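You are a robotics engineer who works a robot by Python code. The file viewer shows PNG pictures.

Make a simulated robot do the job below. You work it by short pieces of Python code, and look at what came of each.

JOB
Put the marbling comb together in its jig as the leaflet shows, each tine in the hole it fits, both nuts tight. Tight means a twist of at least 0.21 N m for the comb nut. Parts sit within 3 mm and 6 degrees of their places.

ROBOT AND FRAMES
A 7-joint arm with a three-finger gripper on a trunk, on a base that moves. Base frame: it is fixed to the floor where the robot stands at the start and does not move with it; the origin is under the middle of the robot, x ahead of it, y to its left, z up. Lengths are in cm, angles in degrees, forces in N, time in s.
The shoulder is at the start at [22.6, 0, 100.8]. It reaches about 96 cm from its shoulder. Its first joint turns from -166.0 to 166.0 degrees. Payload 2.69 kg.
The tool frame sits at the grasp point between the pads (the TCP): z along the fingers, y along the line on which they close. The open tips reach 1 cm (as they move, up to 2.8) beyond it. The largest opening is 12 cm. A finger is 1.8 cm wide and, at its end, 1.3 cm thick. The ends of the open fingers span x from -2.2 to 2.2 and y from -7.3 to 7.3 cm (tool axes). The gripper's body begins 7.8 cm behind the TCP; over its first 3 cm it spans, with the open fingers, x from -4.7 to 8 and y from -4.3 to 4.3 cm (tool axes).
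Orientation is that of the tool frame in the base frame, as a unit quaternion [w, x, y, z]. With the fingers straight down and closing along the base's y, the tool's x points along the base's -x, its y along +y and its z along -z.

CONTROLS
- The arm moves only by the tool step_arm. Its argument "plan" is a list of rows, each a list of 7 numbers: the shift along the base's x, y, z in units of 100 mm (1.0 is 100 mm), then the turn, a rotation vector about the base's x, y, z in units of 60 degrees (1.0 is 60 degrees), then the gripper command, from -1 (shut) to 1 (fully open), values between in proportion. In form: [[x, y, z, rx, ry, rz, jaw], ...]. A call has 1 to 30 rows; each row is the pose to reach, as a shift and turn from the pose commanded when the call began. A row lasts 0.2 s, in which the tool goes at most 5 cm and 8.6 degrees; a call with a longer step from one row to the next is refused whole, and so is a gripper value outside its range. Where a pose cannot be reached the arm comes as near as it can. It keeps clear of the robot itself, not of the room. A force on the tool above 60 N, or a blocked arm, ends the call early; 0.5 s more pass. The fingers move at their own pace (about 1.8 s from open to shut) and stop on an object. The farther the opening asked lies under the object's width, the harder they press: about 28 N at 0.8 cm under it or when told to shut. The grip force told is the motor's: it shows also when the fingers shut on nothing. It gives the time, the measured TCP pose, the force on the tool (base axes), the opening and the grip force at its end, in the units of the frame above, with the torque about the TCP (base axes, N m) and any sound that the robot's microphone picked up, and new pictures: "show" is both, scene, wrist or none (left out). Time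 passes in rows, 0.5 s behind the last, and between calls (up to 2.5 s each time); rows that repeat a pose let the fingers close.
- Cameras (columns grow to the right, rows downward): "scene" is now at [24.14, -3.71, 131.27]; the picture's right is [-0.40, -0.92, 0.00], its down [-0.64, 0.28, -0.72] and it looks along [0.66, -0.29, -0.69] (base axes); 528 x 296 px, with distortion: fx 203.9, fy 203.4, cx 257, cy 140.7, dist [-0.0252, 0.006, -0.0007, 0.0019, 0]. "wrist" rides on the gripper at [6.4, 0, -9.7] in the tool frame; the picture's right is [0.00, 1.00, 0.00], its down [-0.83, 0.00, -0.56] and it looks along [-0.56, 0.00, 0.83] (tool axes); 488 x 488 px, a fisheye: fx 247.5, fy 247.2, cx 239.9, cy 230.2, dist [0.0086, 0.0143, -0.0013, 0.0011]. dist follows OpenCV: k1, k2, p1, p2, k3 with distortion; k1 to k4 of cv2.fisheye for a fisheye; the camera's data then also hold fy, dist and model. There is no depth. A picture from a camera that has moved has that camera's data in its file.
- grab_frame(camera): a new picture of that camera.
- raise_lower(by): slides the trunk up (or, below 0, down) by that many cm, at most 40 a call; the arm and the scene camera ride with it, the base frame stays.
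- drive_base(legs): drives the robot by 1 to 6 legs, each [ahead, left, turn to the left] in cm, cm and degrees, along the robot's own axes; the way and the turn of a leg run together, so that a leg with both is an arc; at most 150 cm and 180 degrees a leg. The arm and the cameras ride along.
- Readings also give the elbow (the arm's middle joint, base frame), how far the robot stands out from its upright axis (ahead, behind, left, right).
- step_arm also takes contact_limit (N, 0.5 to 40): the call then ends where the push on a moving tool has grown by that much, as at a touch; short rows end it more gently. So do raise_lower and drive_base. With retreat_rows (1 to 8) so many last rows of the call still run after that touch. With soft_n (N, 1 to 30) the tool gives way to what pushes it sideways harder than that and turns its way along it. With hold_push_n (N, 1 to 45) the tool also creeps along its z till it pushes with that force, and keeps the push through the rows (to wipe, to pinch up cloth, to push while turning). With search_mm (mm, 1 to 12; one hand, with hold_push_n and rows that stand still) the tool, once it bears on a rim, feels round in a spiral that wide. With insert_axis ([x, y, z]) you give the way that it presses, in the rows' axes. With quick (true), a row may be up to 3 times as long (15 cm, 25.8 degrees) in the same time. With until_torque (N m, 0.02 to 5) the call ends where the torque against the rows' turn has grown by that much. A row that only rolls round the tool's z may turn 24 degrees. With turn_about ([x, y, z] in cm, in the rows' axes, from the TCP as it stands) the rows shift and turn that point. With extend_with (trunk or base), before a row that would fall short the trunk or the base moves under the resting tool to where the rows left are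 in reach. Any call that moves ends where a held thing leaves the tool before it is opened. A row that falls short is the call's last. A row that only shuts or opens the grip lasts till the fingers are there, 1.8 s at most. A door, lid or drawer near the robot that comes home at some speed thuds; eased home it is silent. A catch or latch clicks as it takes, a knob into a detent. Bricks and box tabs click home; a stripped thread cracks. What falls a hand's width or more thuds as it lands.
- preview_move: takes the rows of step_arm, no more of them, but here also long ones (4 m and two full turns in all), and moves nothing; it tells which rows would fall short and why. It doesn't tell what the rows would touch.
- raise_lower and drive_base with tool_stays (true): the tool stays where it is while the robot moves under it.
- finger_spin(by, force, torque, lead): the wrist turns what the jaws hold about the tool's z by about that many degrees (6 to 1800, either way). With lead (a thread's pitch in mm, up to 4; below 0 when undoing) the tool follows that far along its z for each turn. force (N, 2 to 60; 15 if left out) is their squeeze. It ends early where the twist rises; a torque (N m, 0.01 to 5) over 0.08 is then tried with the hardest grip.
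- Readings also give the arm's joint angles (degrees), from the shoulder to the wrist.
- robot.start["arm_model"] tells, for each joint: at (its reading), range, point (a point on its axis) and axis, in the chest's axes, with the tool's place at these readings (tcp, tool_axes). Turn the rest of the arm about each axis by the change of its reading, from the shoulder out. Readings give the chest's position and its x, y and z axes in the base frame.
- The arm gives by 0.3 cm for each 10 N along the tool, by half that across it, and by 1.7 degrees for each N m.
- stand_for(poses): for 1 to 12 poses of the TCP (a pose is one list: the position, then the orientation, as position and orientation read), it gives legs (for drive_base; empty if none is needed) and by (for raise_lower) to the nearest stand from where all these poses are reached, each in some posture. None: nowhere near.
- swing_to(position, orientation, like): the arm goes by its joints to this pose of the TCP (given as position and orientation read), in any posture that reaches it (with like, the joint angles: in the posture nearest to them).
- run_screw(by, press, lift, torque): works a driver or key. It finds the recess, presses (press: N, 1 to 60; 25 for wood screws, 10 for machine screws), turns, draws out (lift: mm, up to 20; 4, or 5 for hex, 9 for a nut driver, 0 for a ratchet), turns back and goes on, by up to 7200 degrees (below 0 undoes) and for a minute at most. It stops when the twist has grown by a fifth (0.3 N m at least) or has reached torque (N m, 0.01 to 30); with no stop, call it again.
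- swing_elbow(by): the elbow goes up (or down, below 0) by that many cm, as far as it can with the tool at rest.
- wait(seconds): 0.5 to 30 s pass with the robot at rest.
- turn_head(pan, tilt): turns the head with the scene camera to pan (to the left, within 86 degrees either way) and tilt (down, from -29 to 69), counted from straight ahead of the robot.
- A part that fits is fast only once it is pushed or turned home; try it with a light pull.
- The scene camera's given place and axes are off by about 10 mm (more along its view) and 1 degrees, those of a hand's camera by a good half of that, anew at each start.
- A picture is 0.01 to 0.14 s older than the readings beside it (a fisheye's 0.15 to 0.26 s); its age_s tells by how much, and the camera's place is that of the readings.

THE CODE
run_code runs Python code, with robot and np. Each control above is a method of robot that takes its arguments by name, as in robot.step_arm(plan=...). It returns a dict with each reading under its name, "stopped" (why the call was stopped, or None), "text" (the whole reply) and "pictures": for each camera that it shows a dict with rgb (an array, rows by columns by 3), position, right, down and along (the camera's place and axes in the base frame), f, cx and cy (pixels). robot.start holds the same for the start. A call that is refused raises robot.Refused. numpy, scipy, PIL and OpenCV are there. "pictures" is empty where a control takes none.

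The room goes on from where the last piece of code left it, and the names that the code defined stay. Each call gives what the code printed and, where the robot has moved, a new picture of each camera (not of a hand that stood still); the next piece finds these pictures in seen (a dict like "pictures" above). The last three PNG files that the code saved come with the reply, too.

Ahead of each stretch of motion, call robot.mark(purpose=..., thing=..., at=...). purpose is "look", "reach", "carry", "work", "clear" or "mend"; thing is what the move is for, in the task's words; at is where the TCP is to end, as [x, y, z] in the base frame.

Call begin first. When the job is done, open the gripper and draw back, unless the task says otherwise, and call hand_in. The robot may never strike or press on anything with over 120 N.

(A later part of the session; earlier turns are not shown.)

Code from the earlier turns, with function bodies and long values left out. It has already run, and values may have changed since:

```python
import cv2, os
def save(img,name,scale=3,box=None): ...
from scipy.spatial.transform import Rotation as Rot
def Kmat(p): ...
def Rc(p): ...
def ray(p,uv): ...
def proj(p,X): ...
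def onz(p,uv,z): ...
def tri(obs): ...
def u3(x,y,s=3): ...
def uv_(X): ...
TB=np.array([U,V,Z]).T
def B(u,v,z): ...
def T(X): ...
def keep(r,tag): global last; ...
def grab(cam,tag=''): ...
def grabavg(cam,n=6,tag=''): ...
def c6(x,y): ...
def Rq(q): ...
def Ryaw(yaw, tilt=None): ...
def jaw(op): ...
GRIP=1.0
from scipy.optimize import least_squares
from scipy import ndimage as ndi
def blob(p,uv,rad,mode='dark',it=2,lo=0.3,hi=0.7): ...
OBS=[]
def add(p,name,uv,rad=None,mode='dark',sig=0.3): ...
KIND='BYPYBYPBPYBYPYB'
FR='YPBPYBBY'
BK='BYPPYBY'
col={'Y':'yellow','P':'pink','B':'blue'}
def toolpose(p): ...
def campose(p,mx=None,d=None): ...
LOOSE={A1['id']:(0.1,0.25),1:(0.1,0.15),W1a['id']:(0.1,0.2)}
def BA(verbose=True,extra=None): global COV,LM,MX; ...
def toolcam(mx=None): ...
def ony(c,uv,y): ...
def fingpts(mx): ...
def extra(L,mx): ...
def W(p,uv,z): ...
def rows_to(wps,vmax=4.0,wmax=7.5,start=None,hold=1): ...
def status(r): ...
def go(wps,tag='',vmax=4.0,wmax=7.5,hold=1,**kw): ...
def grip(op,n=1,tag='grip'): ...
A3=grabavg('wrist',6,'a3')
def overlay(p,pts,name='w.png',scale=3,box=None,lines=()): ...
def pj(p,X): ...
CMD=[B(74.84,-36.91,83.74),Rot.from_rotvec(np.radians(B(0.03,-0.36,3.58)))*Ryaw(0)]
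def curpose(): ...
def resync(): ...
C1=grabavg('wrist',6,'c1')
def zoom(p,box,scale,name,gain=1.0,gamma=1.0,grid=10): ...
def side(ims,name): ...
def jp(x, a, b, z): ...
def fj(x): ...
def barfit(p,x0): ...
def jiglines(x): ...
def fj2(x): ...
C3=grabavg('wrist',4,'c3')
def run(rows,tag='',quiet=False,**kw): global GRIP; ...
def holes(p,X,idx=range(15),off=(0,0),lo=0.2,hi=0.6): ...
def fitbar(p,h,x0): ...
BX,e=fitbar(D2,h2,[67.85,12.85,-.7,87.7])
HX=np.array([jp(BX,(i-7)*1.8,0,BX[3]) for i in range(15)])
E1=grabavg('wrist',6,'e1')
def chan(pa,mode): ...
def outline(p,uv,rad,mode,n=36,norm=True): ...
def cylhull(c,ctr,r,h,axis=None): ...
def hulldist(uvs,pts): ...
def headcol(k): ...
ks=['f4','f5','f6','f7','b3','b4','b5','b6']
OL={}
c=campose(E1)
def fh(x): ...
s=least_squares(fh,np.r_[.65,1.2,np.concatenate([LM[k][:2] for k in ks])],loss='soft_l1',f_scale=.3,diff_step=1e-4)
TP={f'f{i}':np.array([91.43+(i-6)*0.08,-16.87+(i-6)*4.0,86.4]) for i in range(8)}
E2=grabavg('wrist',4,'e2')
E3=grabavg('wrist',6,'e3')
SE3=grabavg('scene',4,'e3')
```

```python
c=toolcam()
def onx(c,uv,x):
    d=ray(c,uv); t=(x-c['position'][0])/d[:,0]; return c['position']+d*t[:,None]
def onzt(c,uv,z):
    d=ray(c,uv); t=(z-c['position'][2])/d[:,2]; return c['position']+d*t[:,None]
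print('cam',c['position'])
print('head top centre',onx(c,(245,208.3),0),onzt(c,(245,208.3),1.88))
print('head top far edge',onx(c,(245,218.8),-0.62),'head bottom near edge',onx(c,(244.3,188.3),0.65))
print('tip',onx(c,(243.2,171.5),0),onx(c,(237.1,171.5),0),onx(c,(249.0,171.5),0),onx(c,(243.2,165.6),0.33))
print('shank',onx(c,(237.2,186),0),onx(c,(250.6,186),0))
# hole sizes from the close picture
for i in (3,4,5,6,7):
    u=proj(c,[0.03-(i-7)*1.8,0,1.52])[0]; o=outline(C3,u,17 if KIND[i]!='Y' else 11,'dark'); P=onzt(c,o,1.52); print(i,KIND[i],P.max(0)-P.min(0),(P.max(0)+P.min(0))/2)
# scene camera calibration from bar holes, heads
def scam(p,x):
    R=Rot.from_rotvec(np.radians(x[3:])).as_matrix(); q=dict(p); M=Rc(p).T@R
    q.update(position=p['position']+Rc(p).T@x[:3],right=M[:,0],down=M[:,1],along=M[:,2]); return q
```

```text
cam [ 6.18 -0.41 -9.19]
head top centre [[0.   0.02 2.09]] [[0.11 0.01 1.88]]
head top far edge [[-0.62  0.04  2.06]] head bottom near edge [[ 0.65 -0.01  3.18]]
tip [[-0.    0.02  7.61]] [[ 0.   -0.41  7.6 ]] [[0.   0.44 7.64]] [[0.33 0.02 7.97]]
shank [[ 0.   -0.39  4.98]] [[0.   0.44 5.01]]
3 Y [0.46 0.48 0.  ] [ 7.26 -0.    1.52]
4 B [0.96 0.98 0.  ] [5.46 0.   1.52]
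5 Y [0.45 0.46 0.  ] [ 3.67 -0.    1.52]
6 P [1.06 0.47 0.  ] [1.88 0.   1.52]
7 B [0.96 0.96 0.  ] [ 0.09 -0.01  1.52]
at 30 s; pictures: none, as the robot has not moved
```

```python
robot.mark(purpose='carry',thing='blue tine',at=list(HX[0]@TB.T+[0,0,3.25]))
YB=-0.6
r=go([((HX[0][0]+1,HX[0][1],97.6),Ryaw(YB),GRIP),((HX[0][0],HX[0][1],96.4),Ryaw(YB),GRIP,1.5)],'t1h',vmax=3,hold=2)
E4=grabavg('wrist',6,'e4'); overlay(E4,HX,'w.png',6,(190,0,300,240))
SE4=grabavg('scene',4,'e4'); zoom(SE4,(280,170,360,260),12,'s.png',1.3)
def toolX(p,X):
    t,R=p.get('_tp') or toolpose(p); return R.inv().apply(np.array(X)@TB.T-t)
def toW(p,x):
    t,R=p.get('_tp') or toolpose(p); return T(t+R.apply(x))
print(toolX(E4,HX[0]),toW(E4,[0,0.02,7.9]))
```

```text
t 31.5 uvz [67.55  0.21 96.33] rot [-0.32  0.35 -0.7 ] F [-0.01 -0.46 -0.19] M [ 0.01 -0.02  0.  ] open 1.3 grip 20.6 stopped None
   joints [-88.8, 108.1, 66.2, 125.1, 61.0, 97.8, 48.5] elbow [ 39.47  21.46 113.63] trunk 2.9
   meas-cmd [-0.16 -0.06 -0.07] [-0.32  0.35 -0.1 ]
[-0.1  -0.21  8.7 ] [67.49  0.17 88.43]
at 32 s; pictures: scene, wrist, w.png, s.png
```

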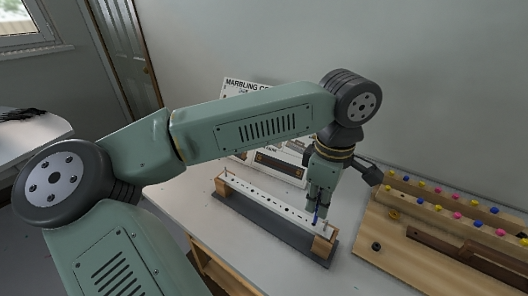

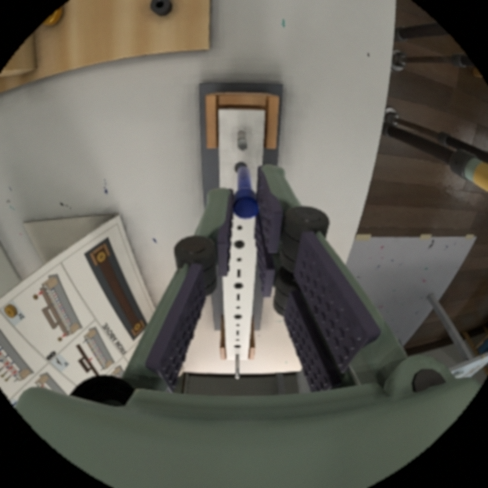

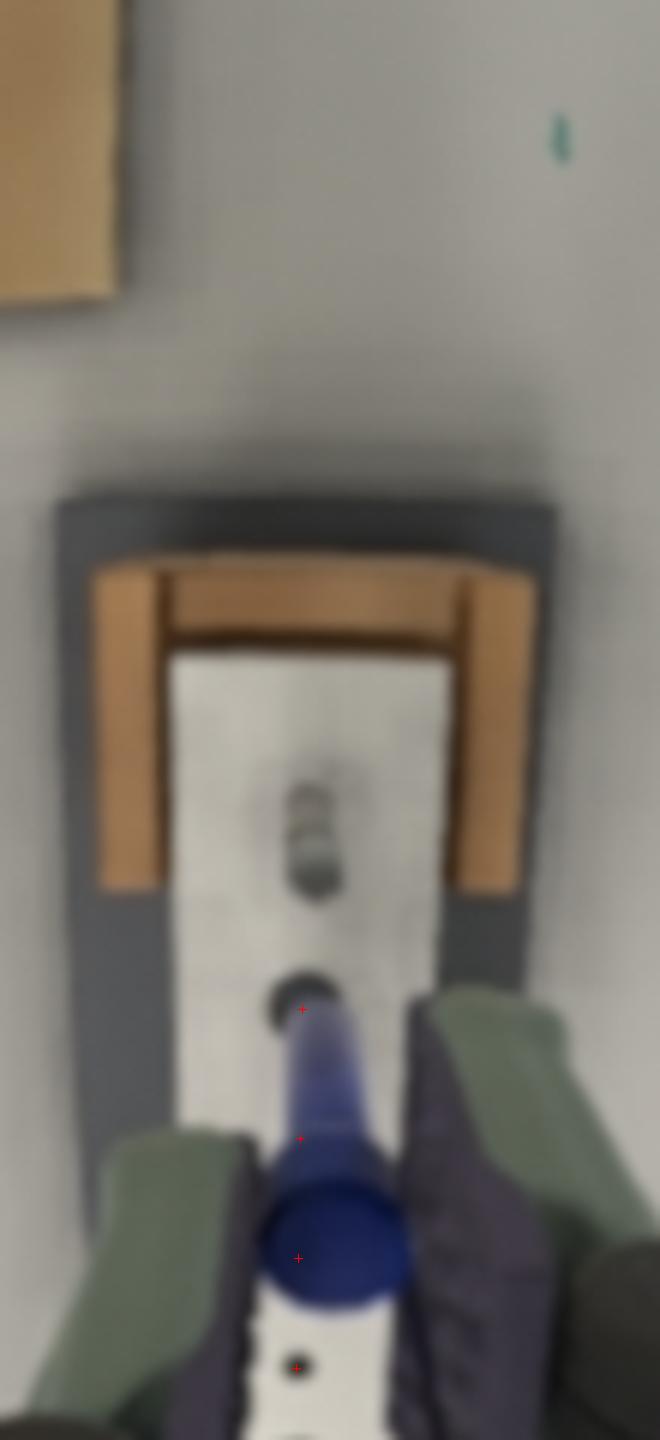

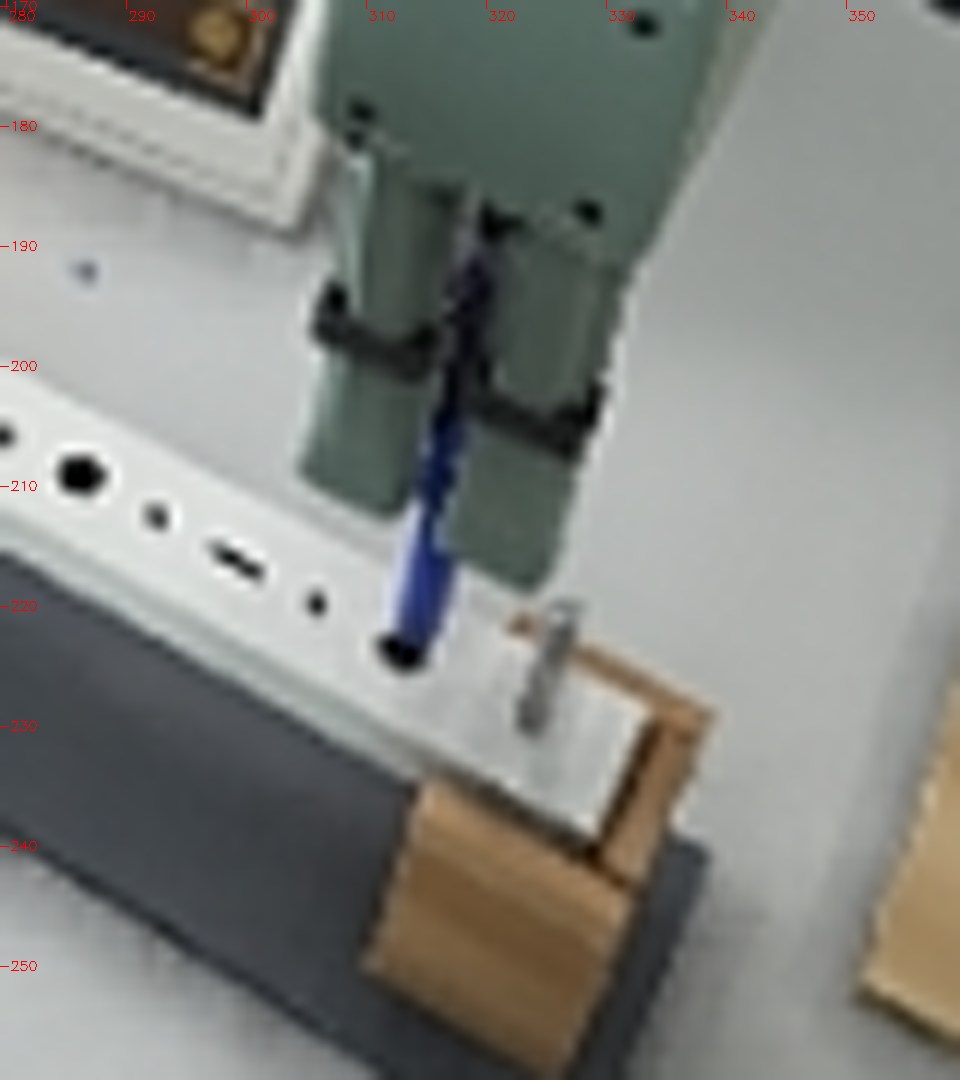

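```python
def measpose(r=None):
    r=r or last; return np.array(r['position']),Rq(r['orientation'])
def tipW(x,r=None):
    t,R=measpose(r); return T(t+R.apply(x))
def rel(steps,tag='',drot=(0,0,0),hold=0,grip_=None,**kw):
    # steps: list of (du,dv,dz,speed) cumulative shifts in table axes
    p0=T(CMD[0]); R=Rot.from_rotvec(np.radians(B(*drot)))*CMD[1]
    return go([(p0+np.array(s[:3]),R,GRIP if grip_ is None else grip_,s[3]) for s in steps],tag,hold=hold,**kw)
r=rel([(0.17,0.06,-0.5,0.5)],'t1c',drot=(0.25,-0.25,0),hold=2)
print(tipW([0,0.02,7.9]),HX[0])
E5=grabavg('wrist',4,'e5'); overlay(E5,HX,'w.png',10,(210,130,280,230))
```

```text
t 32.6 uvz [67.64  0.42 96.  ] rot [ 0.03 -0.16 -0.7 ] F [-0.4   0.18  0.06] M [0.01 0.01 0.01] open 1.3 grip 20.5 stopped None
   joints [-88.8, 107.9, 66.8, 125.5, 62.0, 97.2, 48.4] elbow [ 39.36  21.9  112.92] trunk 2.9
   meas-cmd [-0.24  0.09  0.1 ] [-0.22  0.09 -0.1 ]
[67.65  0.42 88.1 ] [67.71  0.27 87.63]
at 33 s; pictures: scene, wrist, w.png
```

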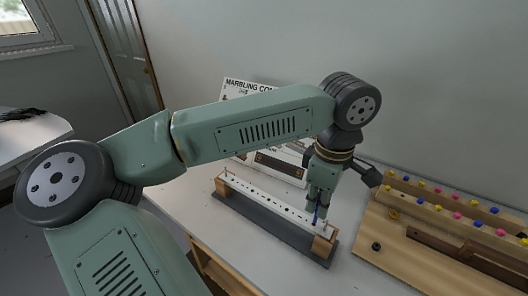

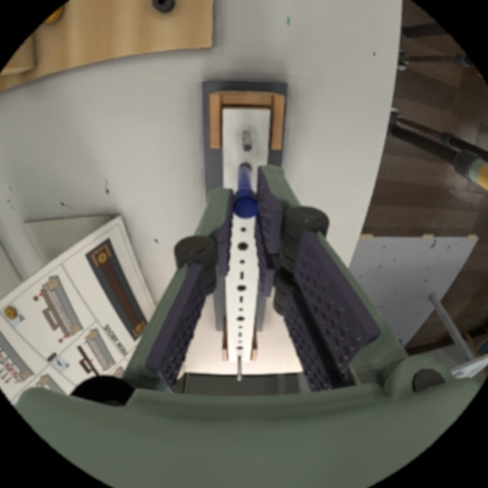

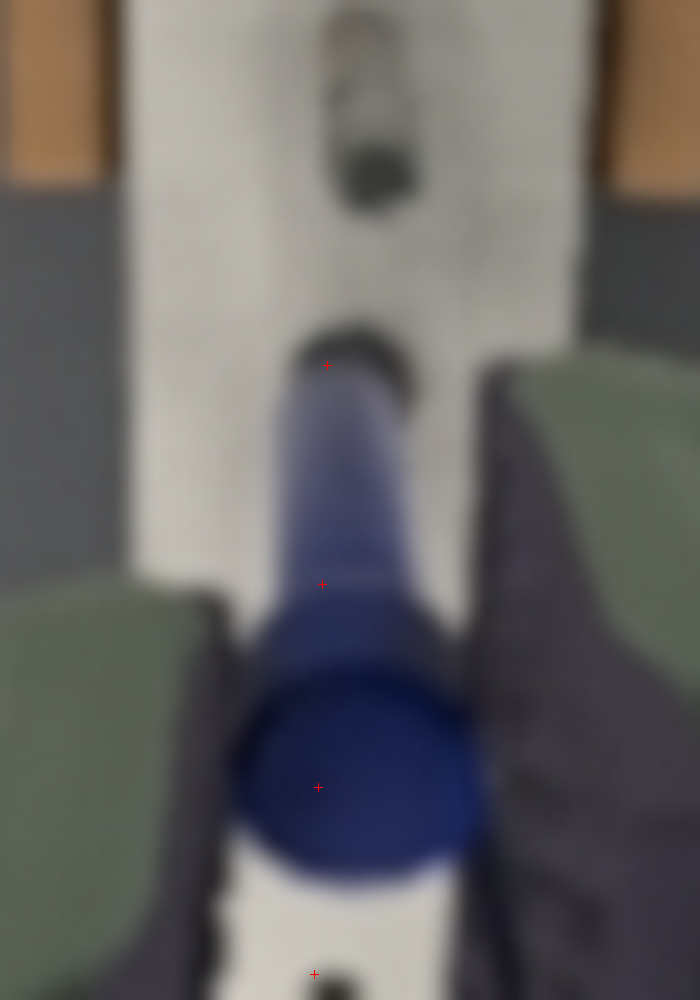

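```python
def barW(p,idx,off=(0,0)):
    h=holes(p,HX,idx,off); return {i:W(p,u,BX[3])[0]-HX[i] for i,u in h.items()}
print(barW(E4,[4,7,10])); print(barW(E5,[4,7,10],(2,0)))
r=keep(robot.wait(seconds=0.5),'w'); status(r)
E6=grabavg('wrist',4,'e6'); print(barW(E6,[4,7,10],(2,0)))
for p in (E4,E5,E6): print(T(p['position']),T(campose(p)['position']),T(p['tcp']))
```

```text
{4: array([-0.01, -0.03,  0.  ]), 7: array([ 0.01, -0.04,  0.  ]), 10: array([ 0.02, -0.01,  0.  ])}
{4: array([-0.16,  0.23,  0.  ]), 7: array([-0.14,  0.28,  0.  ]), 10: array([-0.13,  0.33,  0.  ])}
t 33.1 uvz [67.64  0.42 96.  ] rot [ 0.   0.  -0.7] F [-0.37  0.11  0.11] M [-0.01 -0.03  0.  ] open 1.3 grip 20.3 stopped None
   joints [-88.8, 107.9, 66.8, 125.5, 62.0, 97.3, 48.5] elbow [ 39.36  21.9  112.92] trunk 2.9
{4: array([-0.13,  0.25,  0.  ]), 7: array([-0.1 ,  0.31,  0.  ]), 10: array([-0.09,  0.4 ,  0.  ])}
[ 67.7   -6.07 106.12] [ 67.92  -5.93 105.55] [67.55  0.21 96.33]
[ 67.85  -6.07 105.51] [ 67.94  -5.77 105.19] [67.64  0.42 96.  ]
[ 67.85  -6.07 105.51] [ 67.95  -5.77 105.19] [67.64  0.42 96.  ]
at 33 s; pictures: scene, wrist
```

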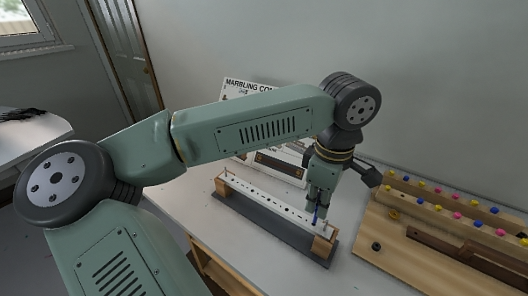

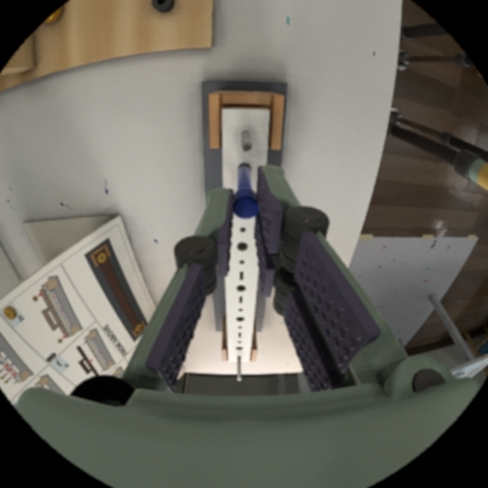

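```python
def barInTool(p,i0,idx,pose=None,verbose=True):
    # returns place of hole i0 in tool axes, from visible empty holes idx
    t,R=pose or (p.get('_tp') or toolpose(p)); c=toolcam()
    P0=R.inv().apply(HX[i0]@TB.T-t); d0=R.inv().apply((HX[14]-HX[0])@TB.T/25.2)
    def X(x,i): return x[:3]+Rot.from_rotvec(np.radians([0,x[3],x[4]])).apply(d0)*1.8*(i-i0)
    x=np.r_[P0,0,0]
    for it in range(2):
        ob=[]
        for i in idx:
            Xi=X(x,i); u=proj(c,Xi)[0]; sc=247/np.linalg.norm(Xi-c['position']); rad=sc*{'B':0.8,'Y':0.55,'P':0.85}[KIND[i]]
            if not(rad<u[1]<380): continue
            b=blob(p,u,rad,lo=.25,hi=.65,it=3)
            if b is not None: ob.append((i,b))
        s=least_squares(lambda x:np.r_[np.concatenate([(proj(c,X(x,i))[0]-u)/0.15 for i,u in ob]),x[3:]/0.25,(x[:3]-P0)/0.2],x,loss='soft_l1'); x=s.x
    sd=np.sqrt(np.diag(np.linalg.inv(s.jac.T@s.jac)))
    if verbose: print('hole',i0,'in tool',x,'+-',sd[:3],'prior',P0,'n',len(ob),'res',np.abs(s.fun[:2*len(ob)]).max().round(1))
    return x
barInTool(E4,0,range(3,15)); barInTool(E6,0,range(3,15))
o=outline(E6,(245,167),9,'dark',72); o=o[(o[:,1]<168)]; 
c=toolcam(); print(onzt(c,o,8.2)[::3].T)
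```

```text
hole 0 in tool [-0.09 -0.17  8.73 -0.11  0.17] +- [0.06 0.01 0.1 ] prior [-0.1  -0.21  8.7 ] n 12 res 0.8
hole 0 in tool [ 0.04  0.09  8.2  -0.09  0.17] +- [0.06 0.01 0.1 ] prior [ 0.16 -0.05  8.37] n 12 res 0.9
[[ 0.15  0.14  0.14  0.18  0.31  0.41  0.47  0.5   0.52  0.49  0.47  0.45  0.39  0.31  0.22]
 [ 0.55  0.16  0.16 -0.37 -0.3  -0.21 -0.1  -0.    0.09  0.18  0.26  0.35  0.42  0.48  0.53]
 [ 8.2   8.2   8.2   8.2   8.2   8.2   8.2   8.2   8.2   8.2   8.2   8.2   8.2   8.2   8.2 ]]
at 33 s; pictures: none, as the robot has not moved
```

```python
robot.mark(purpose='carry',thing='blue tine',at=list(HX[0]@TB.T+[0,0,3.25]))
r=rel([(-0.07,-0.04,-0.2,0.4),(-0.07,-0.04,-1.0,0.4),(-0.07,-0.04,-4.6,0.5),(-0.07,-0.04,-5.3,0.25)],'t1i',contact_limit=5)
print(T(CMD[0]))
E7=grabavg('wrist',4,'e7'); zoom(E7,(190,100,300,260),7,'w.png',1.2)
```

```text
t 36.6 uvz [67.78  0.25 90.74] rot [ 0.   0.  -0.7] F [-0.3  0.2  0.5] M [0.   0.   0.02] open 1.3 grip 20.6 stopped stopped in row 14: the force on the tool changed by as much as was asked; the commanded pose now lies on the row's line, as far along as the tool got
   joints [-88.8, 104.6, 72.9, 129.5, 68.0, 93.3, 47.1] elbow [ 39.43  22.54 110.98] trunk 2.8
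   > stopped in row 14: the force on the tool changed by as much as was asked; the commanded pose now lies on the row's line, as far along as the tool got
   meas-cmd [-0.03 -0.04  0.  ] [-0.25  0.25 -0.1 ]
[67.81  0.29 90.74]
at 37 s; pictures: scene, wrist, w.png
```

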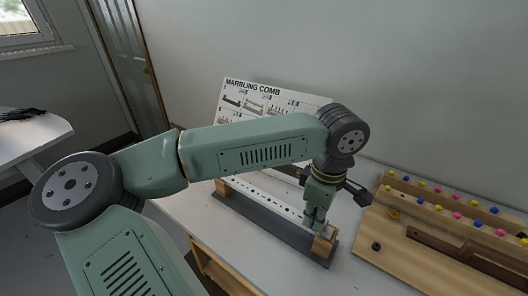

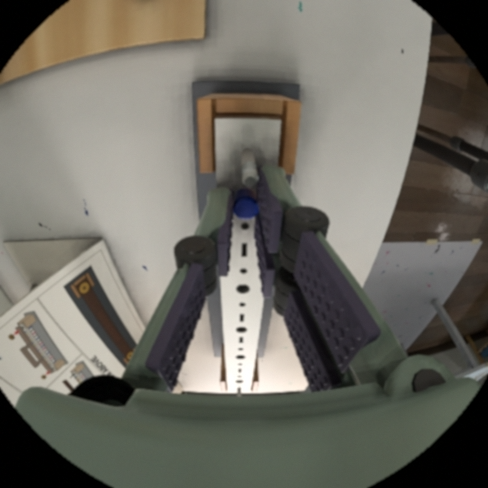

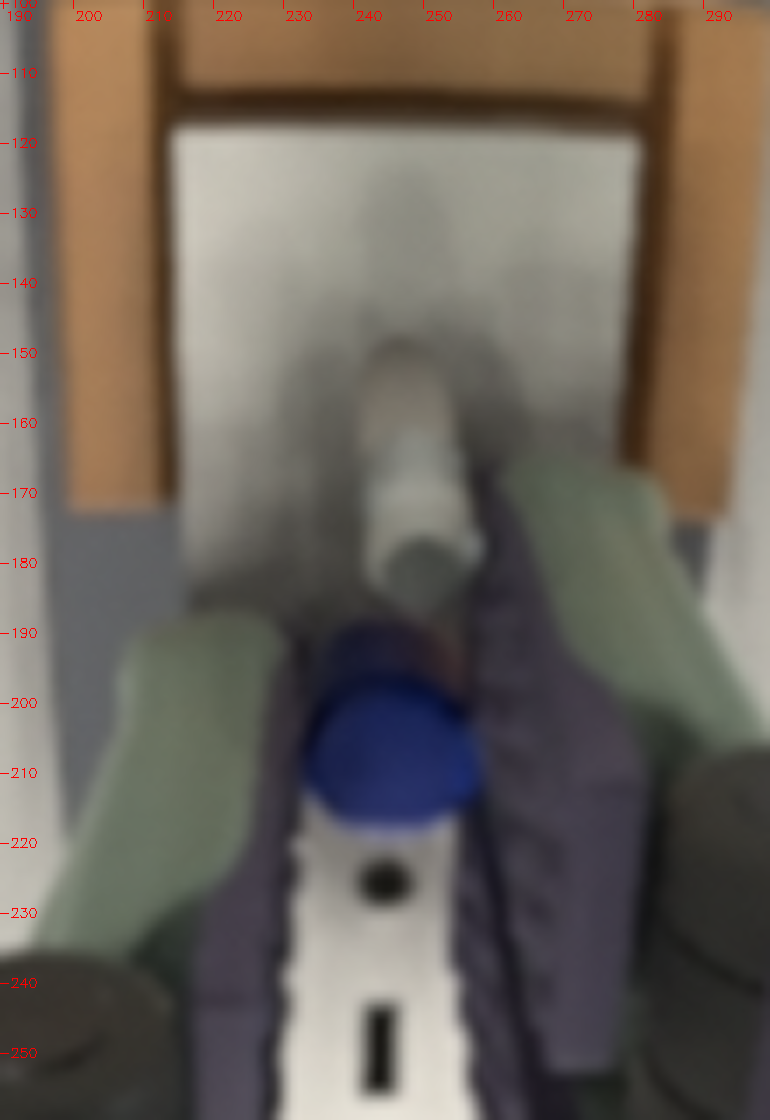

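```python
barInTool(E7,0,range(1,15))
RB=Rot.from_rotvec(np.radians(B(0.15,-0.15,0.1)))   # bias of my tracked command
def RT(yaw): return RB*Ryaw(yaw)
PB=np.array([0.07,0,0.05])
FILLED={0:'B'}
def tinename(k): return headcol(k)+' tine'
def release(op=2.2):
    return run([[0,0,0,0,0,0,jaw(op)]],'open',quiet=True)
def fetch(k,yaw=-1.0,zg=88.85,up=95.0):
    P=TP[k]+PB; p0=T(CMD[0])
    robot.mark(purpose='reach',thing=tinename(k),at=list(B(P[0],P[1],zg)))
    wps=[((p0[0],p0[1],max(p0[2]+2.5,up)),CMD[1],GRIP,2.5)]
    if p0[1]>8: wps.append(((75,3,96.5),RT(yaw),jaw(2.6)))
    else: wps.append(((p0[0]+4,p0[1]-1.5,96),RT(yaw),jaw(2.6)))
    wps+=[((P[0]-1,P[1]+1.5,94),RT(yaw),jaw(2.6),4.5),((P[0],P[1],91.3),RT(yaw),jaw(2.6),2.2),((P[0],P[1],zg),RT(yaw),jaw(2.4),1.3)]
    go(wps,'to '+k,vmax=4.5,hold=1,quiet=True)
    p=grabavg('wrist',3,'pre '+k); return p
def take(k):
    run([[0,0,0,0,0,0,jaw(0.4)]],'grip',quiet=True)
    return grabavg('wrist',4,'held '+k)
def carry(k,i,yaw=YB,zh=96.4,off=(0,0)):
    H=HX[i]+PB+[off[0],off[1],0]; p0=T(CMD[0])
    robot.mark(purpose='carry',thing=tinename(k),at=list(B(HX[i][0],HX[i][1],90.85)))
    wps=[((p0[0],p0[1],p0[2]+5.8),CMD[1],GRIP,2.2),((p0[0]-1.5,p0[1]+2,97.5),CMD[1],GRIP,3.5)]
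    if H[1]>8: wps.append(((76,4,98.5),RT(yaw),GRIP))
    wps+=[((H[0]+2.5,H[1]-(1.5 if i>0 else 0),98.2),RT(yaw),GRIP),((H[0],H[1],97.7),RT(yaw),GRIP,2),((H[0],H[1],zh),RT(yaw),GRIP,1.0)]
    go(wps,'hover',vmax=4.5,hold=2,quiet=True)
    p=grabavg('wrist',6,f'hover {k} {i}'); return p
robot.mark(purpose='clear',thing='blue tine',at=list(B(67.8,0.3,95)))
release()
P1=fetch('f5'); P2=take('f5')
side([zoom(P1,(205,100,285,240),7,None,1.4),zoom(P2,(205,100,285,240),7,None,1.4)],'w.png')
if 1.15<last['opening']<1.45:
    P3=carry('f5',4); zoom(P3,(205,60,285,260),6,'w2.png',1.2)
```

```text
hole 0 in tool [ 0.12  0.07  3.05 -0.01  0.13] +- [0.04 0.01 0.06] prior [-0.02  0.08  3.11] n 13 res 1.4
open t 37.1 [67.78  0.25 90.74] F [-0.36  0.08  0.07] open 2.15 0.1 err [-0.03 -0.04  0.  ] [-0.25  0.25 -0.1 ]  
to f5 t 40.2 [ 91.3  -20.83  88.92] F [-0.16  0.91 -0.4 ] open 2.45 0.0 err [-0.12  0.04  0.07] [-0.09  0.24 -0.11]  
grip t 41.4 [ 91.3  -20.83  88.92] F [0.08 0.09 0.02] open 1.2 21.8 err [-0.12  0.04  0.07] [-0.15  0.15 -0.11]  
hover t 44.9 [67.74  7.38 96.51] F [ 0.31 -0.04 -0.2 ] open 1.2 21.5 err [-0.12 -0.09  0.11] [-0.02  0.34  0.06]
at 45 s; pictures: scene, wrist, w.png, w2.png
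```

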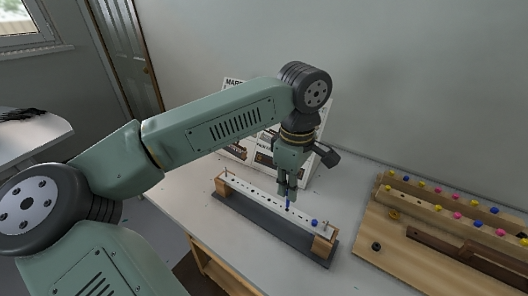

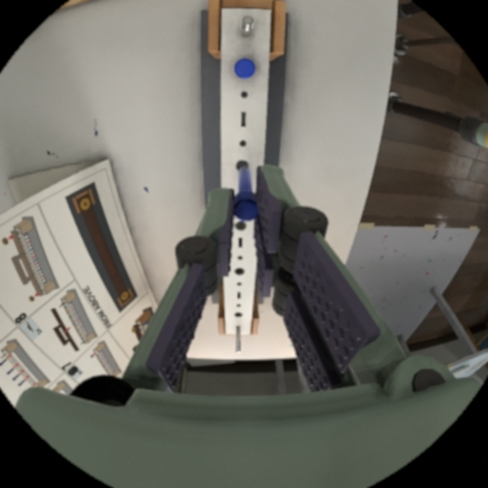

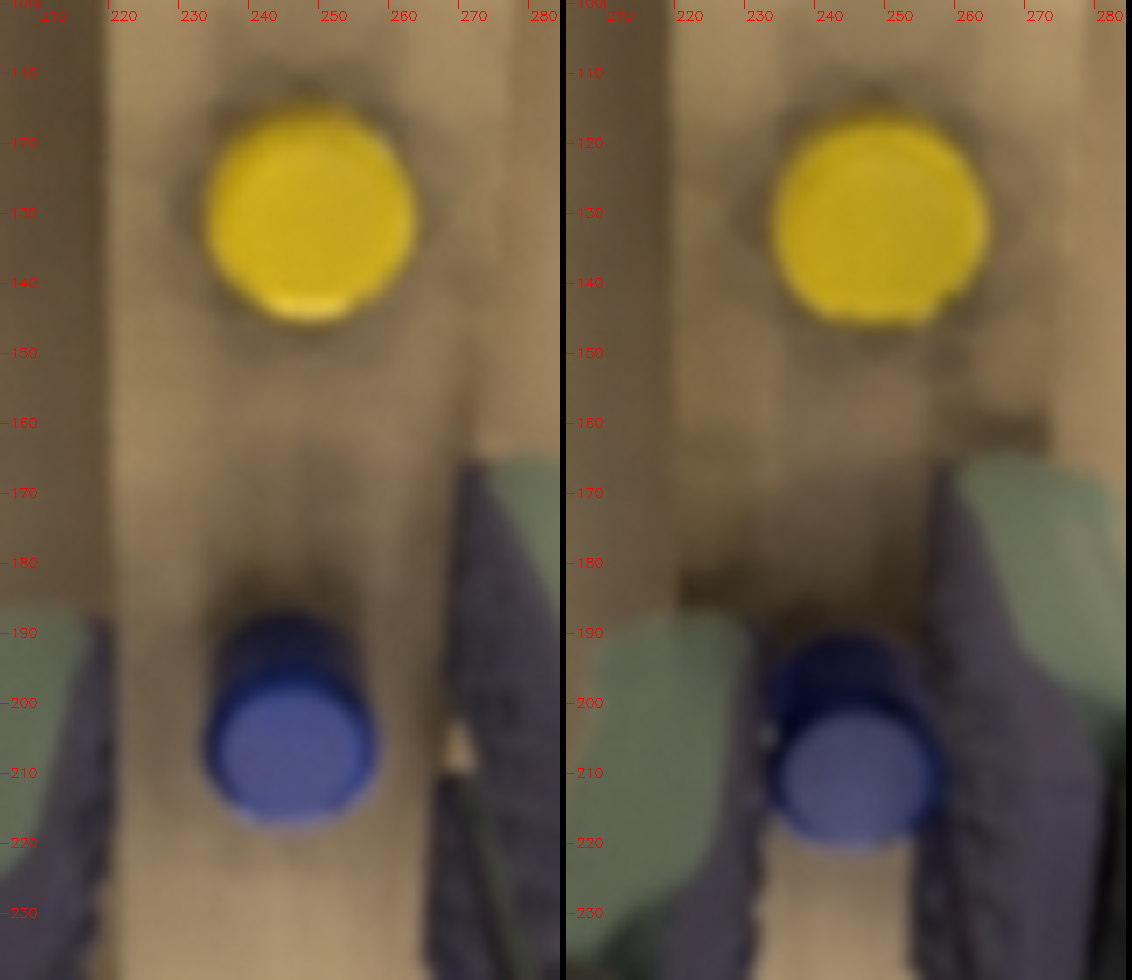

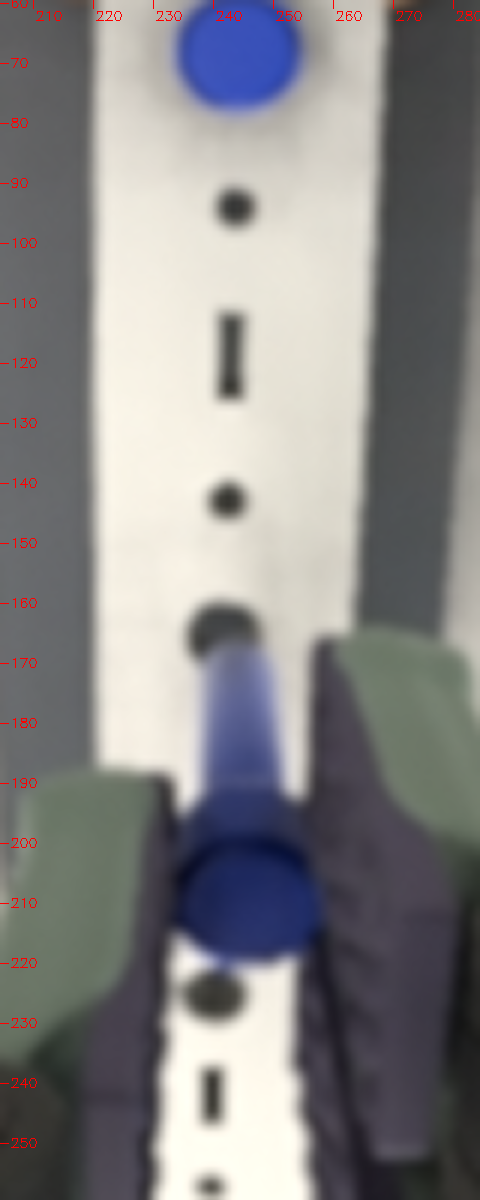

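```python
def colmap(p,mode):
    a=p.get('avg',p['rgb']).astype(np.float32); R_,G_,B_=a[...,0],a[...,1],a[...,2]
    return {'blue':B_-0.5*(R_+G_),'yellow':0.5*(R_+G_)-B_,'pink':R_-G_}[mode]
def shank(p,mode,rows=(172,186),verbose=True):
    f=colmap(p,mode); out=[]
    for y in range(rows[0],rows[1]):
        v=f[y,232:256]; bg=0.5*(v[:2].mean()+v[-2:].mean()); w=np.clip((v-bg)/(v.max()-bg)-0.25,0,0.5); xs=np.arange(232,256)
        out.append((y,(w*xs).sum()/w.sum(),w.sum()/0.5,v.max()-bg))
    out=np.array(out); k=np.polyfit(out[:,0],out[:,1],1)
    ys=np.arange(155,185,0.1); pr=ndi.map_coordinates(f,[ys,np.polyval(k,ys)],order=3)
    bg=np.median(pr[ys<160]); top=np.median(pr[(ys>171)&(ys<175)]); j=np.argmax((pr-bg)>0.5*(top-bg)); ytip=ys[j]
    if verbose: print('shank col@172',np.polyval(k,172).round(2),'col@186',np.polyval(k,186).round(2),'width',out[[1,6,-1],2],'tip row',ytip.round(2),'contrast',(top-bg).round(0))
    return k,ytip
for p in (E3,E4,E6,P3): shank(p,'blue')
x=barInTool(P3,4,[1,2,3,7,8,9,10,11,12,13,14])
c=toolcam()
for p in (E3,P3):
    k,yt=shank(p,'blue',verbose=False); print(onzt(c,(np.polyval(k,yt),yt),7.6))
```

```text
shank col@172 243.31 col@186 244.15 width [11.77 12.23 12.82] tip row 166.7 contrast 49.0
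shank col@172 243.5 col@186 244.37 width [11.93 12.31 12.91] tip row 165.4 contrast 34.0
shank col@172 243.56 col@186 244.21 width [12.09 12.64 12.98] tip row 165.6 contrast 31.0
shank col@172 244.65 col@186 244.85 width [11.58 12.13 12.93] tip row 167.1 contrast 47.0
hole 4 in tool [ 0.03 -0.05  8.81 -0.12  0.12] +- [0.01 0.01 0.04] prior [-0.06 -0.07  8.88] n 11 res 37.1
[[ 0.37 -0.    7.6 ]]
[[0.34 0.11 7.6 ]]
at 45 s; pictures: none, as the robot has not moved
```

```python
def barInTool(p,i0,idx=None,verbose=True,hidden=(0,1,2,3)):
    t,R=p.get('_tp') or toolpose(p); c=toolcam()
    P0=R.inv().apply(HX[i0]@TB.T-t); d0=R.inv().apply((HX[14]-HX[0])@TB.T/25.2)
    if idx is None: idx=[i for i in range(15) if i not in FILLED and (i-i0) not in hidden]
    def X(x,i): return x[:3]+Rot.from_rotvec(np.radians([0,x[3],x[4]])).apply(d0)*1.8*(i-i0)
    x=np.r_[P0,0,0]
    for it in range(3):
        ob=[]
        for i in idx:
            Xi=X(x,i); u=proj(c,Xi)[0]; sc=247/np.linalg.norm(Xi-c['position']); rad=sc*{'B':0.8,'Y':0.55,'P':0.85}[KIND[i]]
            if not(rad<u[1]<380): continue
            b=blob(p,u,rad,lo=.25,hi=.65,it=3)
            if b is not None and np.linalg.norm(b-u)<(5,1.5,0.9)[it]: ob.append((i,b))
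        if not ob: print('no holes'); return None
        s=least_squares(lambda x:np.r_[np.concatenate([(proj(c,X(x,i))[0]-u)/0.15 for i,u in ob]),x[3:]/0.25,(x[:3]-P0)/0.2],x,loss='cauchy',f_scale=2); x=s.x
    sd=np.sqrt(np.diag(np.linalg.inv(s.jac.T@s.jac)))
    if verbose: print('hole',i0,'in tool',x,'+-',sd[:3],'prior',P0,'used',[i for i,_ in ob],'res',np.abs(s.fun[:2*len(ob)]).max().round(1),'px',proj(c,x[:3])[0])
    return x
x=barInTool(P3,4)
```

```text
hole 4 in tool [ 0.04 -0.05  8.78 -0.04  0.12] +- [0.01 0.01 0.04] prior [-0.06 -0.07  8.88] used [1, 2, 3, 8, 9, 10, 11, 12, 13, 14] res 1.1 px [241.93 165.78]
at 45 s; pictures: none, as the robot has not moved
```

```python
def insert(hole,tip,stop_short=None,lim=5,zb=3.07):
    d=T(CMD[1].apply([hole[0]-tip[0],hole[1]-tip[1],0])); tr=hole[2]-zb; gap=hole[2]-7.7
    st=[(d[0],d[1],-max(gap-0.55,0.15),0.45),(d[0],d[1],-(gap+0.5),0.35)]
    if stop_short is None: st+=[(d[0],d[1],-(tr-0.3),0.5),(d[0],d[1],-(tr+0.4),0.2)]
    else: st+=[(d[0],d[1],-(tr-stop_short),0.5)]
    z0=T(CMD[0])[2]; r=rel(st,'insert',contact_limit=lim,quiet=True); went=z0-T(CMD[0])[2]
    print('   corr',d[:2],'went',round(went,2),'of',round(tr,2)); return tr-went
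left=insert(x,(0.0,0.11))
P4=grabavg('wrist',3,'seated'); zoom(P4,(190,100,300,260),6,'w.png',1.2)
```

```text
insert t 48.7 [67.97  7.34 90.87] F [-0.13  0.05  0.3 ] open 1.2 21.3 err [-0.05 -0.09  0.  ] [-0.02  0.34  0.06] stopped in row 16: the force on the tool 
   corr [ 0.16 -0.04] went 5.53 of 5.71
at 49 s; pictures: scene, wrist, w.png
```

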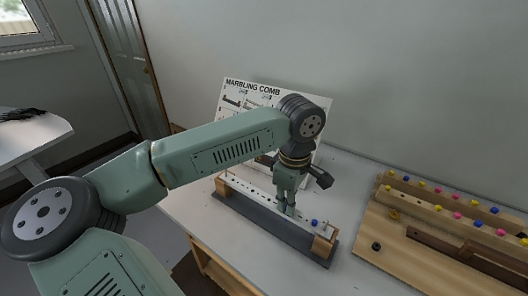

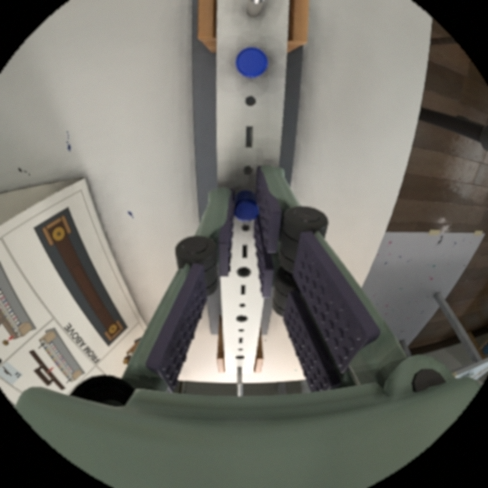

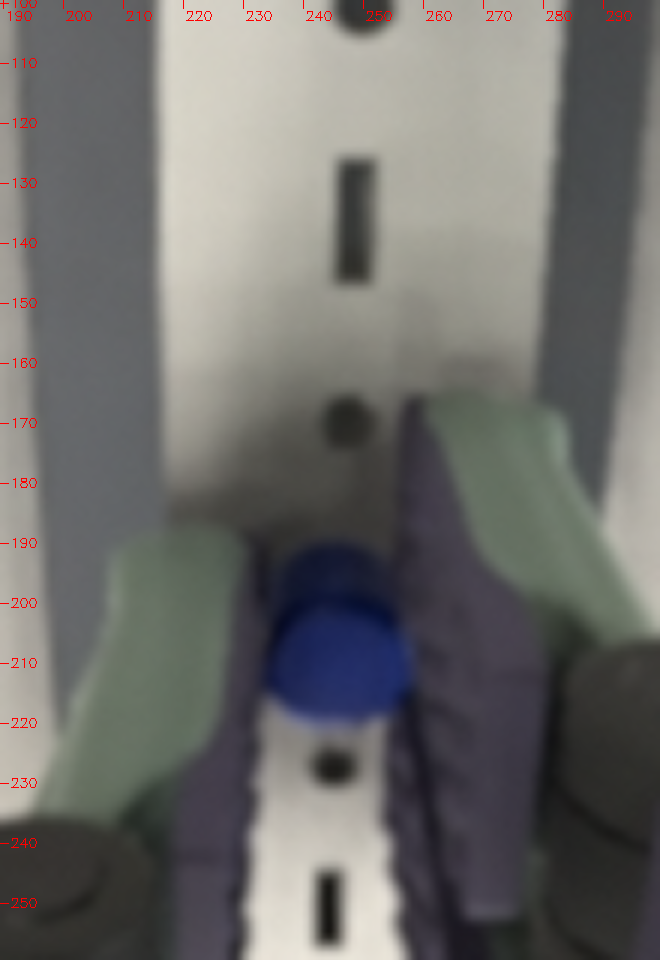

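```python
FILLED[4]='B'; barInTool(P4,4,hidden=(0,))
def headInTool(p,k,ztop=None):
    c=toolcam(); t,R=p.get('_tp') or toolpose(p); P0=R.inv().apply(TP[k]@TB.T-t); zc=P0[2] if ztop is None else ztop+0.6
    u=proj(c,[P0[0],P0[1],zc])[0]; sc=247/np.linalg.norm(P0-c['position'])
    if not(sc*0.9<u[1]<370): return None
    u=blob(p,u,sc*1.2,headcol(k)); o=outline(p,u,sc*1.25,headcol(k))
    s=least_squares(lambda x:hulldist(proj(c,cylhull(c,np.r_[x,zc],0.64,1.1)),o),P0[:2],loss='cauchy',f_scale=.3,diff_step=None,x_scale=0.1)
    return np.r_[s.x,zc],np.median(np.abs(s.fun))
for k in ('f3','f4','f7','b3','b4','b5','b6'):
    h=headInTool(P2,k,1.87)
    if h: print(k,h,T(B(*(TP['f5']+PB)[:2],88.85)+RT(-1).apply(h[0]))-TP[k]-PB)
for k in TP: TP[k][1]-=0.08
robot.mark(purpose='clear',thing='blue tine',at=list(B(67.9,7.4,95)))
release()
P1=fetch('b5'); print(headInTool(P1,'b5',1.87))
zoom(P1,(205,100,285,240),6,'w.png',1.4)
```

```text
hole 4 in tool [-0.04  0.12  3.12 -0.16  0.18] +- [0.01 0.   0.02] prior [-0.12  0.18  3.24] used [1, 2, 5, 6, 7, 8, 9, 10, 11, 12, 13, 14] res 4.9 px [246.36 200.09]
f3 (array([8.02, 0.12, 2.47]), np.float64(0.5429230115231078)) [-0.08 -0.01 -0.09]
f4 (array([3.99, 0.15, 2.47]), np.float64(0.38646569587685065)) [-0.12  0.02 -0.08]
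f7 (array([-8.03,  0.07,  2.47]), np.float64(0.44404880073389563)) [-0.1   0.03 -0.05]
b3 (array([ 4.01, -7.38,  2.47]), np.float64(0.19512124655872043)) [-0.07  0.04 -0.06]
b4 (array([ 0.02, -7.4 ,  2.47]), np.float64(0.2896334156313287)) [-0.06  0.03 -0.05]
b5 (array([-3.94, -7.34,  2.47]), np.float64(0.7679455160821078)) [-0.15 -0.   -0.04]
b6 (array([-7.88, -7.36,  2.47]), np.float64(0.7351480395773109)) [-0.14 -0.07 -0.03]
open t 49.2 [67.97  7.35 90.87] F [0.03 0.22 0.18] open 2.2 0.1 err [-0.05 -0.08  0.  ] [-0.02  0.34  0.06]  
to b5 t 52.7 [ 98.99 -16.91  88.89] F [0.27 0.65 0.6 ] open 2.44 0.1 err [0.02 0.2  0.04] [0.17 0.21 0.04]  
(array([0.16, 0.03, 2.47]), np.float64(0.3020334145526249))
at 53 s; pictures: scene, wrist, w.png
```

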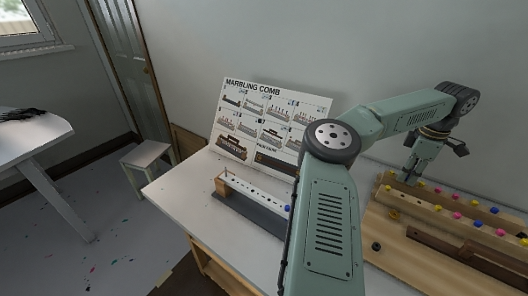

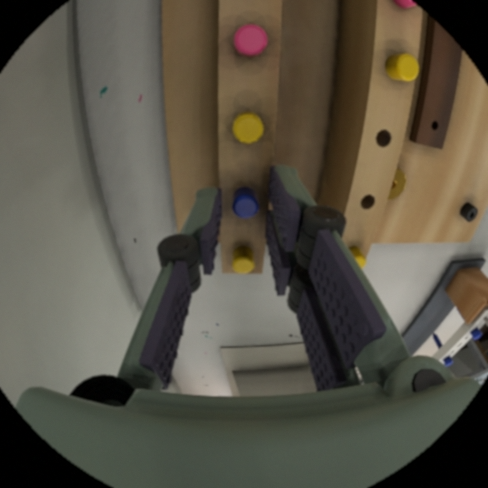

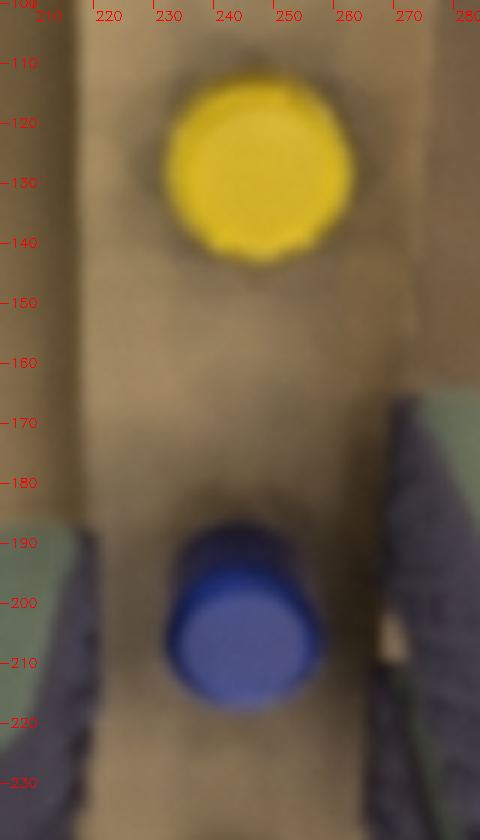

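```python
def take(k,p=None):
    d=np.zeros(3)
    if p is not None:
        h,e=headInTool(p,k,1.92); d=CMD[1].apply([h[0]-0.03,h[1]-0.06,0])*0.85
        print('   head in tool',h,round(e,2))
        if np.linalg.norm(d)>0.45: raise RuntimeError('head far off')
        if np.linalg.norm(d)<0.06: d*=0
    row=[float(x) for x in d/10]+[0,0,0]
    run([row+[jaw(1.8)],row+[jaw(0.4)]],'grip',quiet=True)
    assert 1.05<last['opening']<1.45 and last['grasp_force']>10, 'grip'
    return grabavg('wrist',4,'held '+k)
def tipInTool(p,mode,r_end,ztip=7.6):
    k,yt=shank(p,mode); X=onzt(toolcam(),(np.polyval(k,yt),yt),ztip)[0]; return np.array([X[0]-r_end,X[1]])
P2=take('b5',P1)
P3=carry('b5',7,off=(0.12,-0.02))
x=barInTool(P3,7); tip=tipInTool(P3,'blue',0.34); print('tip',tip)
side([zoom(P2,(205,100,285,240),6,None,1.4),zoom(P3,(205,100,285,240),6,None,1.2)],'w.png')
```

```text
head in tool [0.13 0.03 2.52] 0.31
grip t 53.9 [ 98.82 -17.05  88.8 ] F [-0.67  0.59  0.9 ] open 1.27 24.2 err [-0.17  0.15 -0.05] [0.17 0.21 0.04]  
hover t 57.8 [68.03 12.96 96.39] F [ 0.1  -0.37 -0.31] open 1.27 24.3 err [-0.    0.12 -0.01] [-0.06  0.09  0.06]  
hole 7 in tool [ 0.13  0.2   8.66 -0.02  0.13] +- [0.01 0.   0.02] prior [0.12 0.21 8.76] used [1, 2, 3, 5, 6, 11, 12, 13, 14] res 1.2 px [245.37 165.22]
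shank col@172 243.84 col@186 244.43 width [11.65 12.3  13.25] tip row 167.8 contrast 42.0
tip [-0.05  0.05]
at 58 s; pictures: scene, wrist, w.png
```

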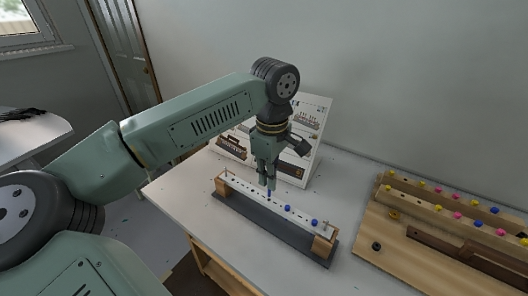

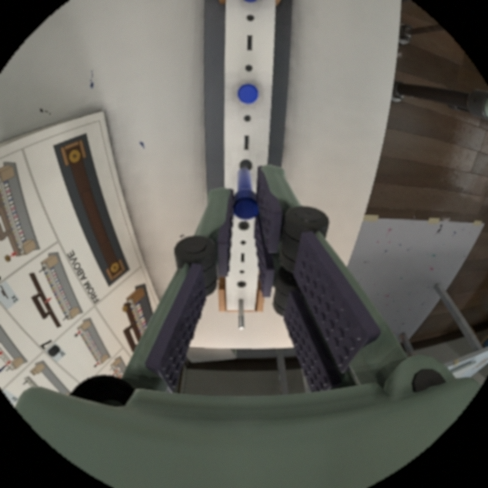

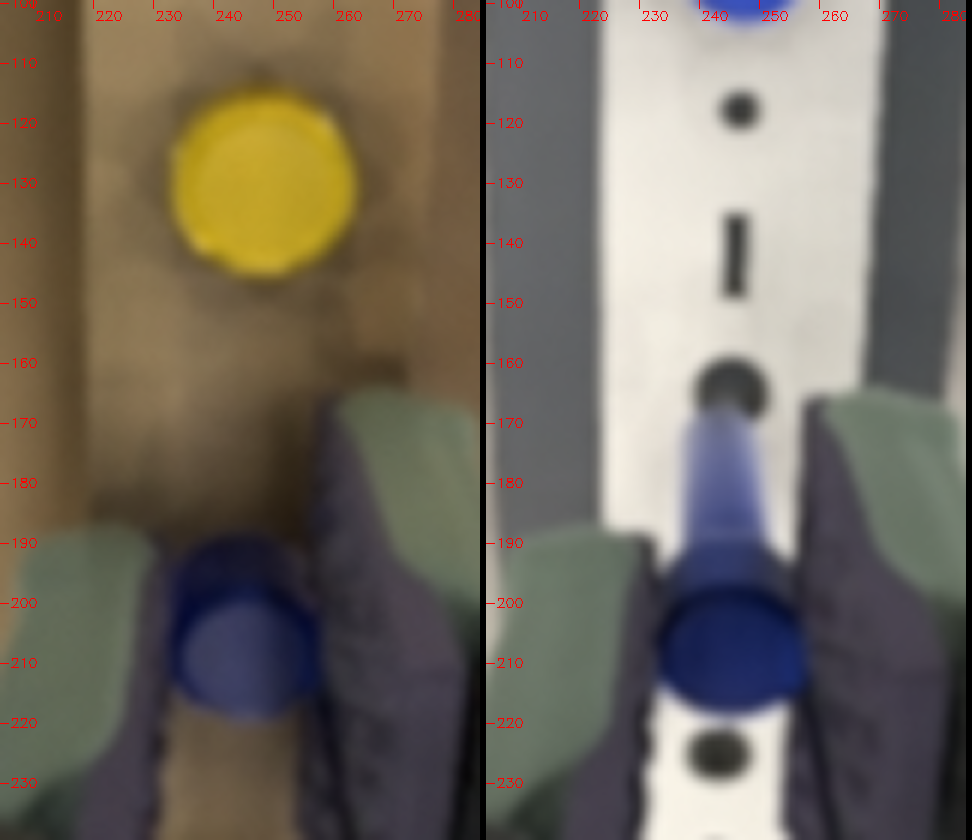

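```python
left=insert(x,(-0.02,0.05))
P4=grabavg('wrist',3,'seated'); xs=barInTool(P4,7,hidden=(0,)); zoom(P4,(190,100,300,260),5,'w.png',1.2)
```

```text
insert t 61.5 [67.73 12.8  90.68] F [ 0.27 -0.65  0.6 ] open 1.21 22.3 err [-0.15  0.1   0.  ] [-0.06  0.09  0.06] stopped in row 16: the force on the tool 
   corr [-0.15 -0.14] went 5.72 of 5.59
hole 7 in tool [-0.05  0.03  3.04 -0.01  0.21] +- [0.   0.   0.01] prior [-0.07 -0.1   3.05] used [2, 3, 5, 8, 9, 10, 11, 12, 13, 14] res 4.8 px [244.74 200.93]
at 62 s; pictures: scene, wrist, w.png
```

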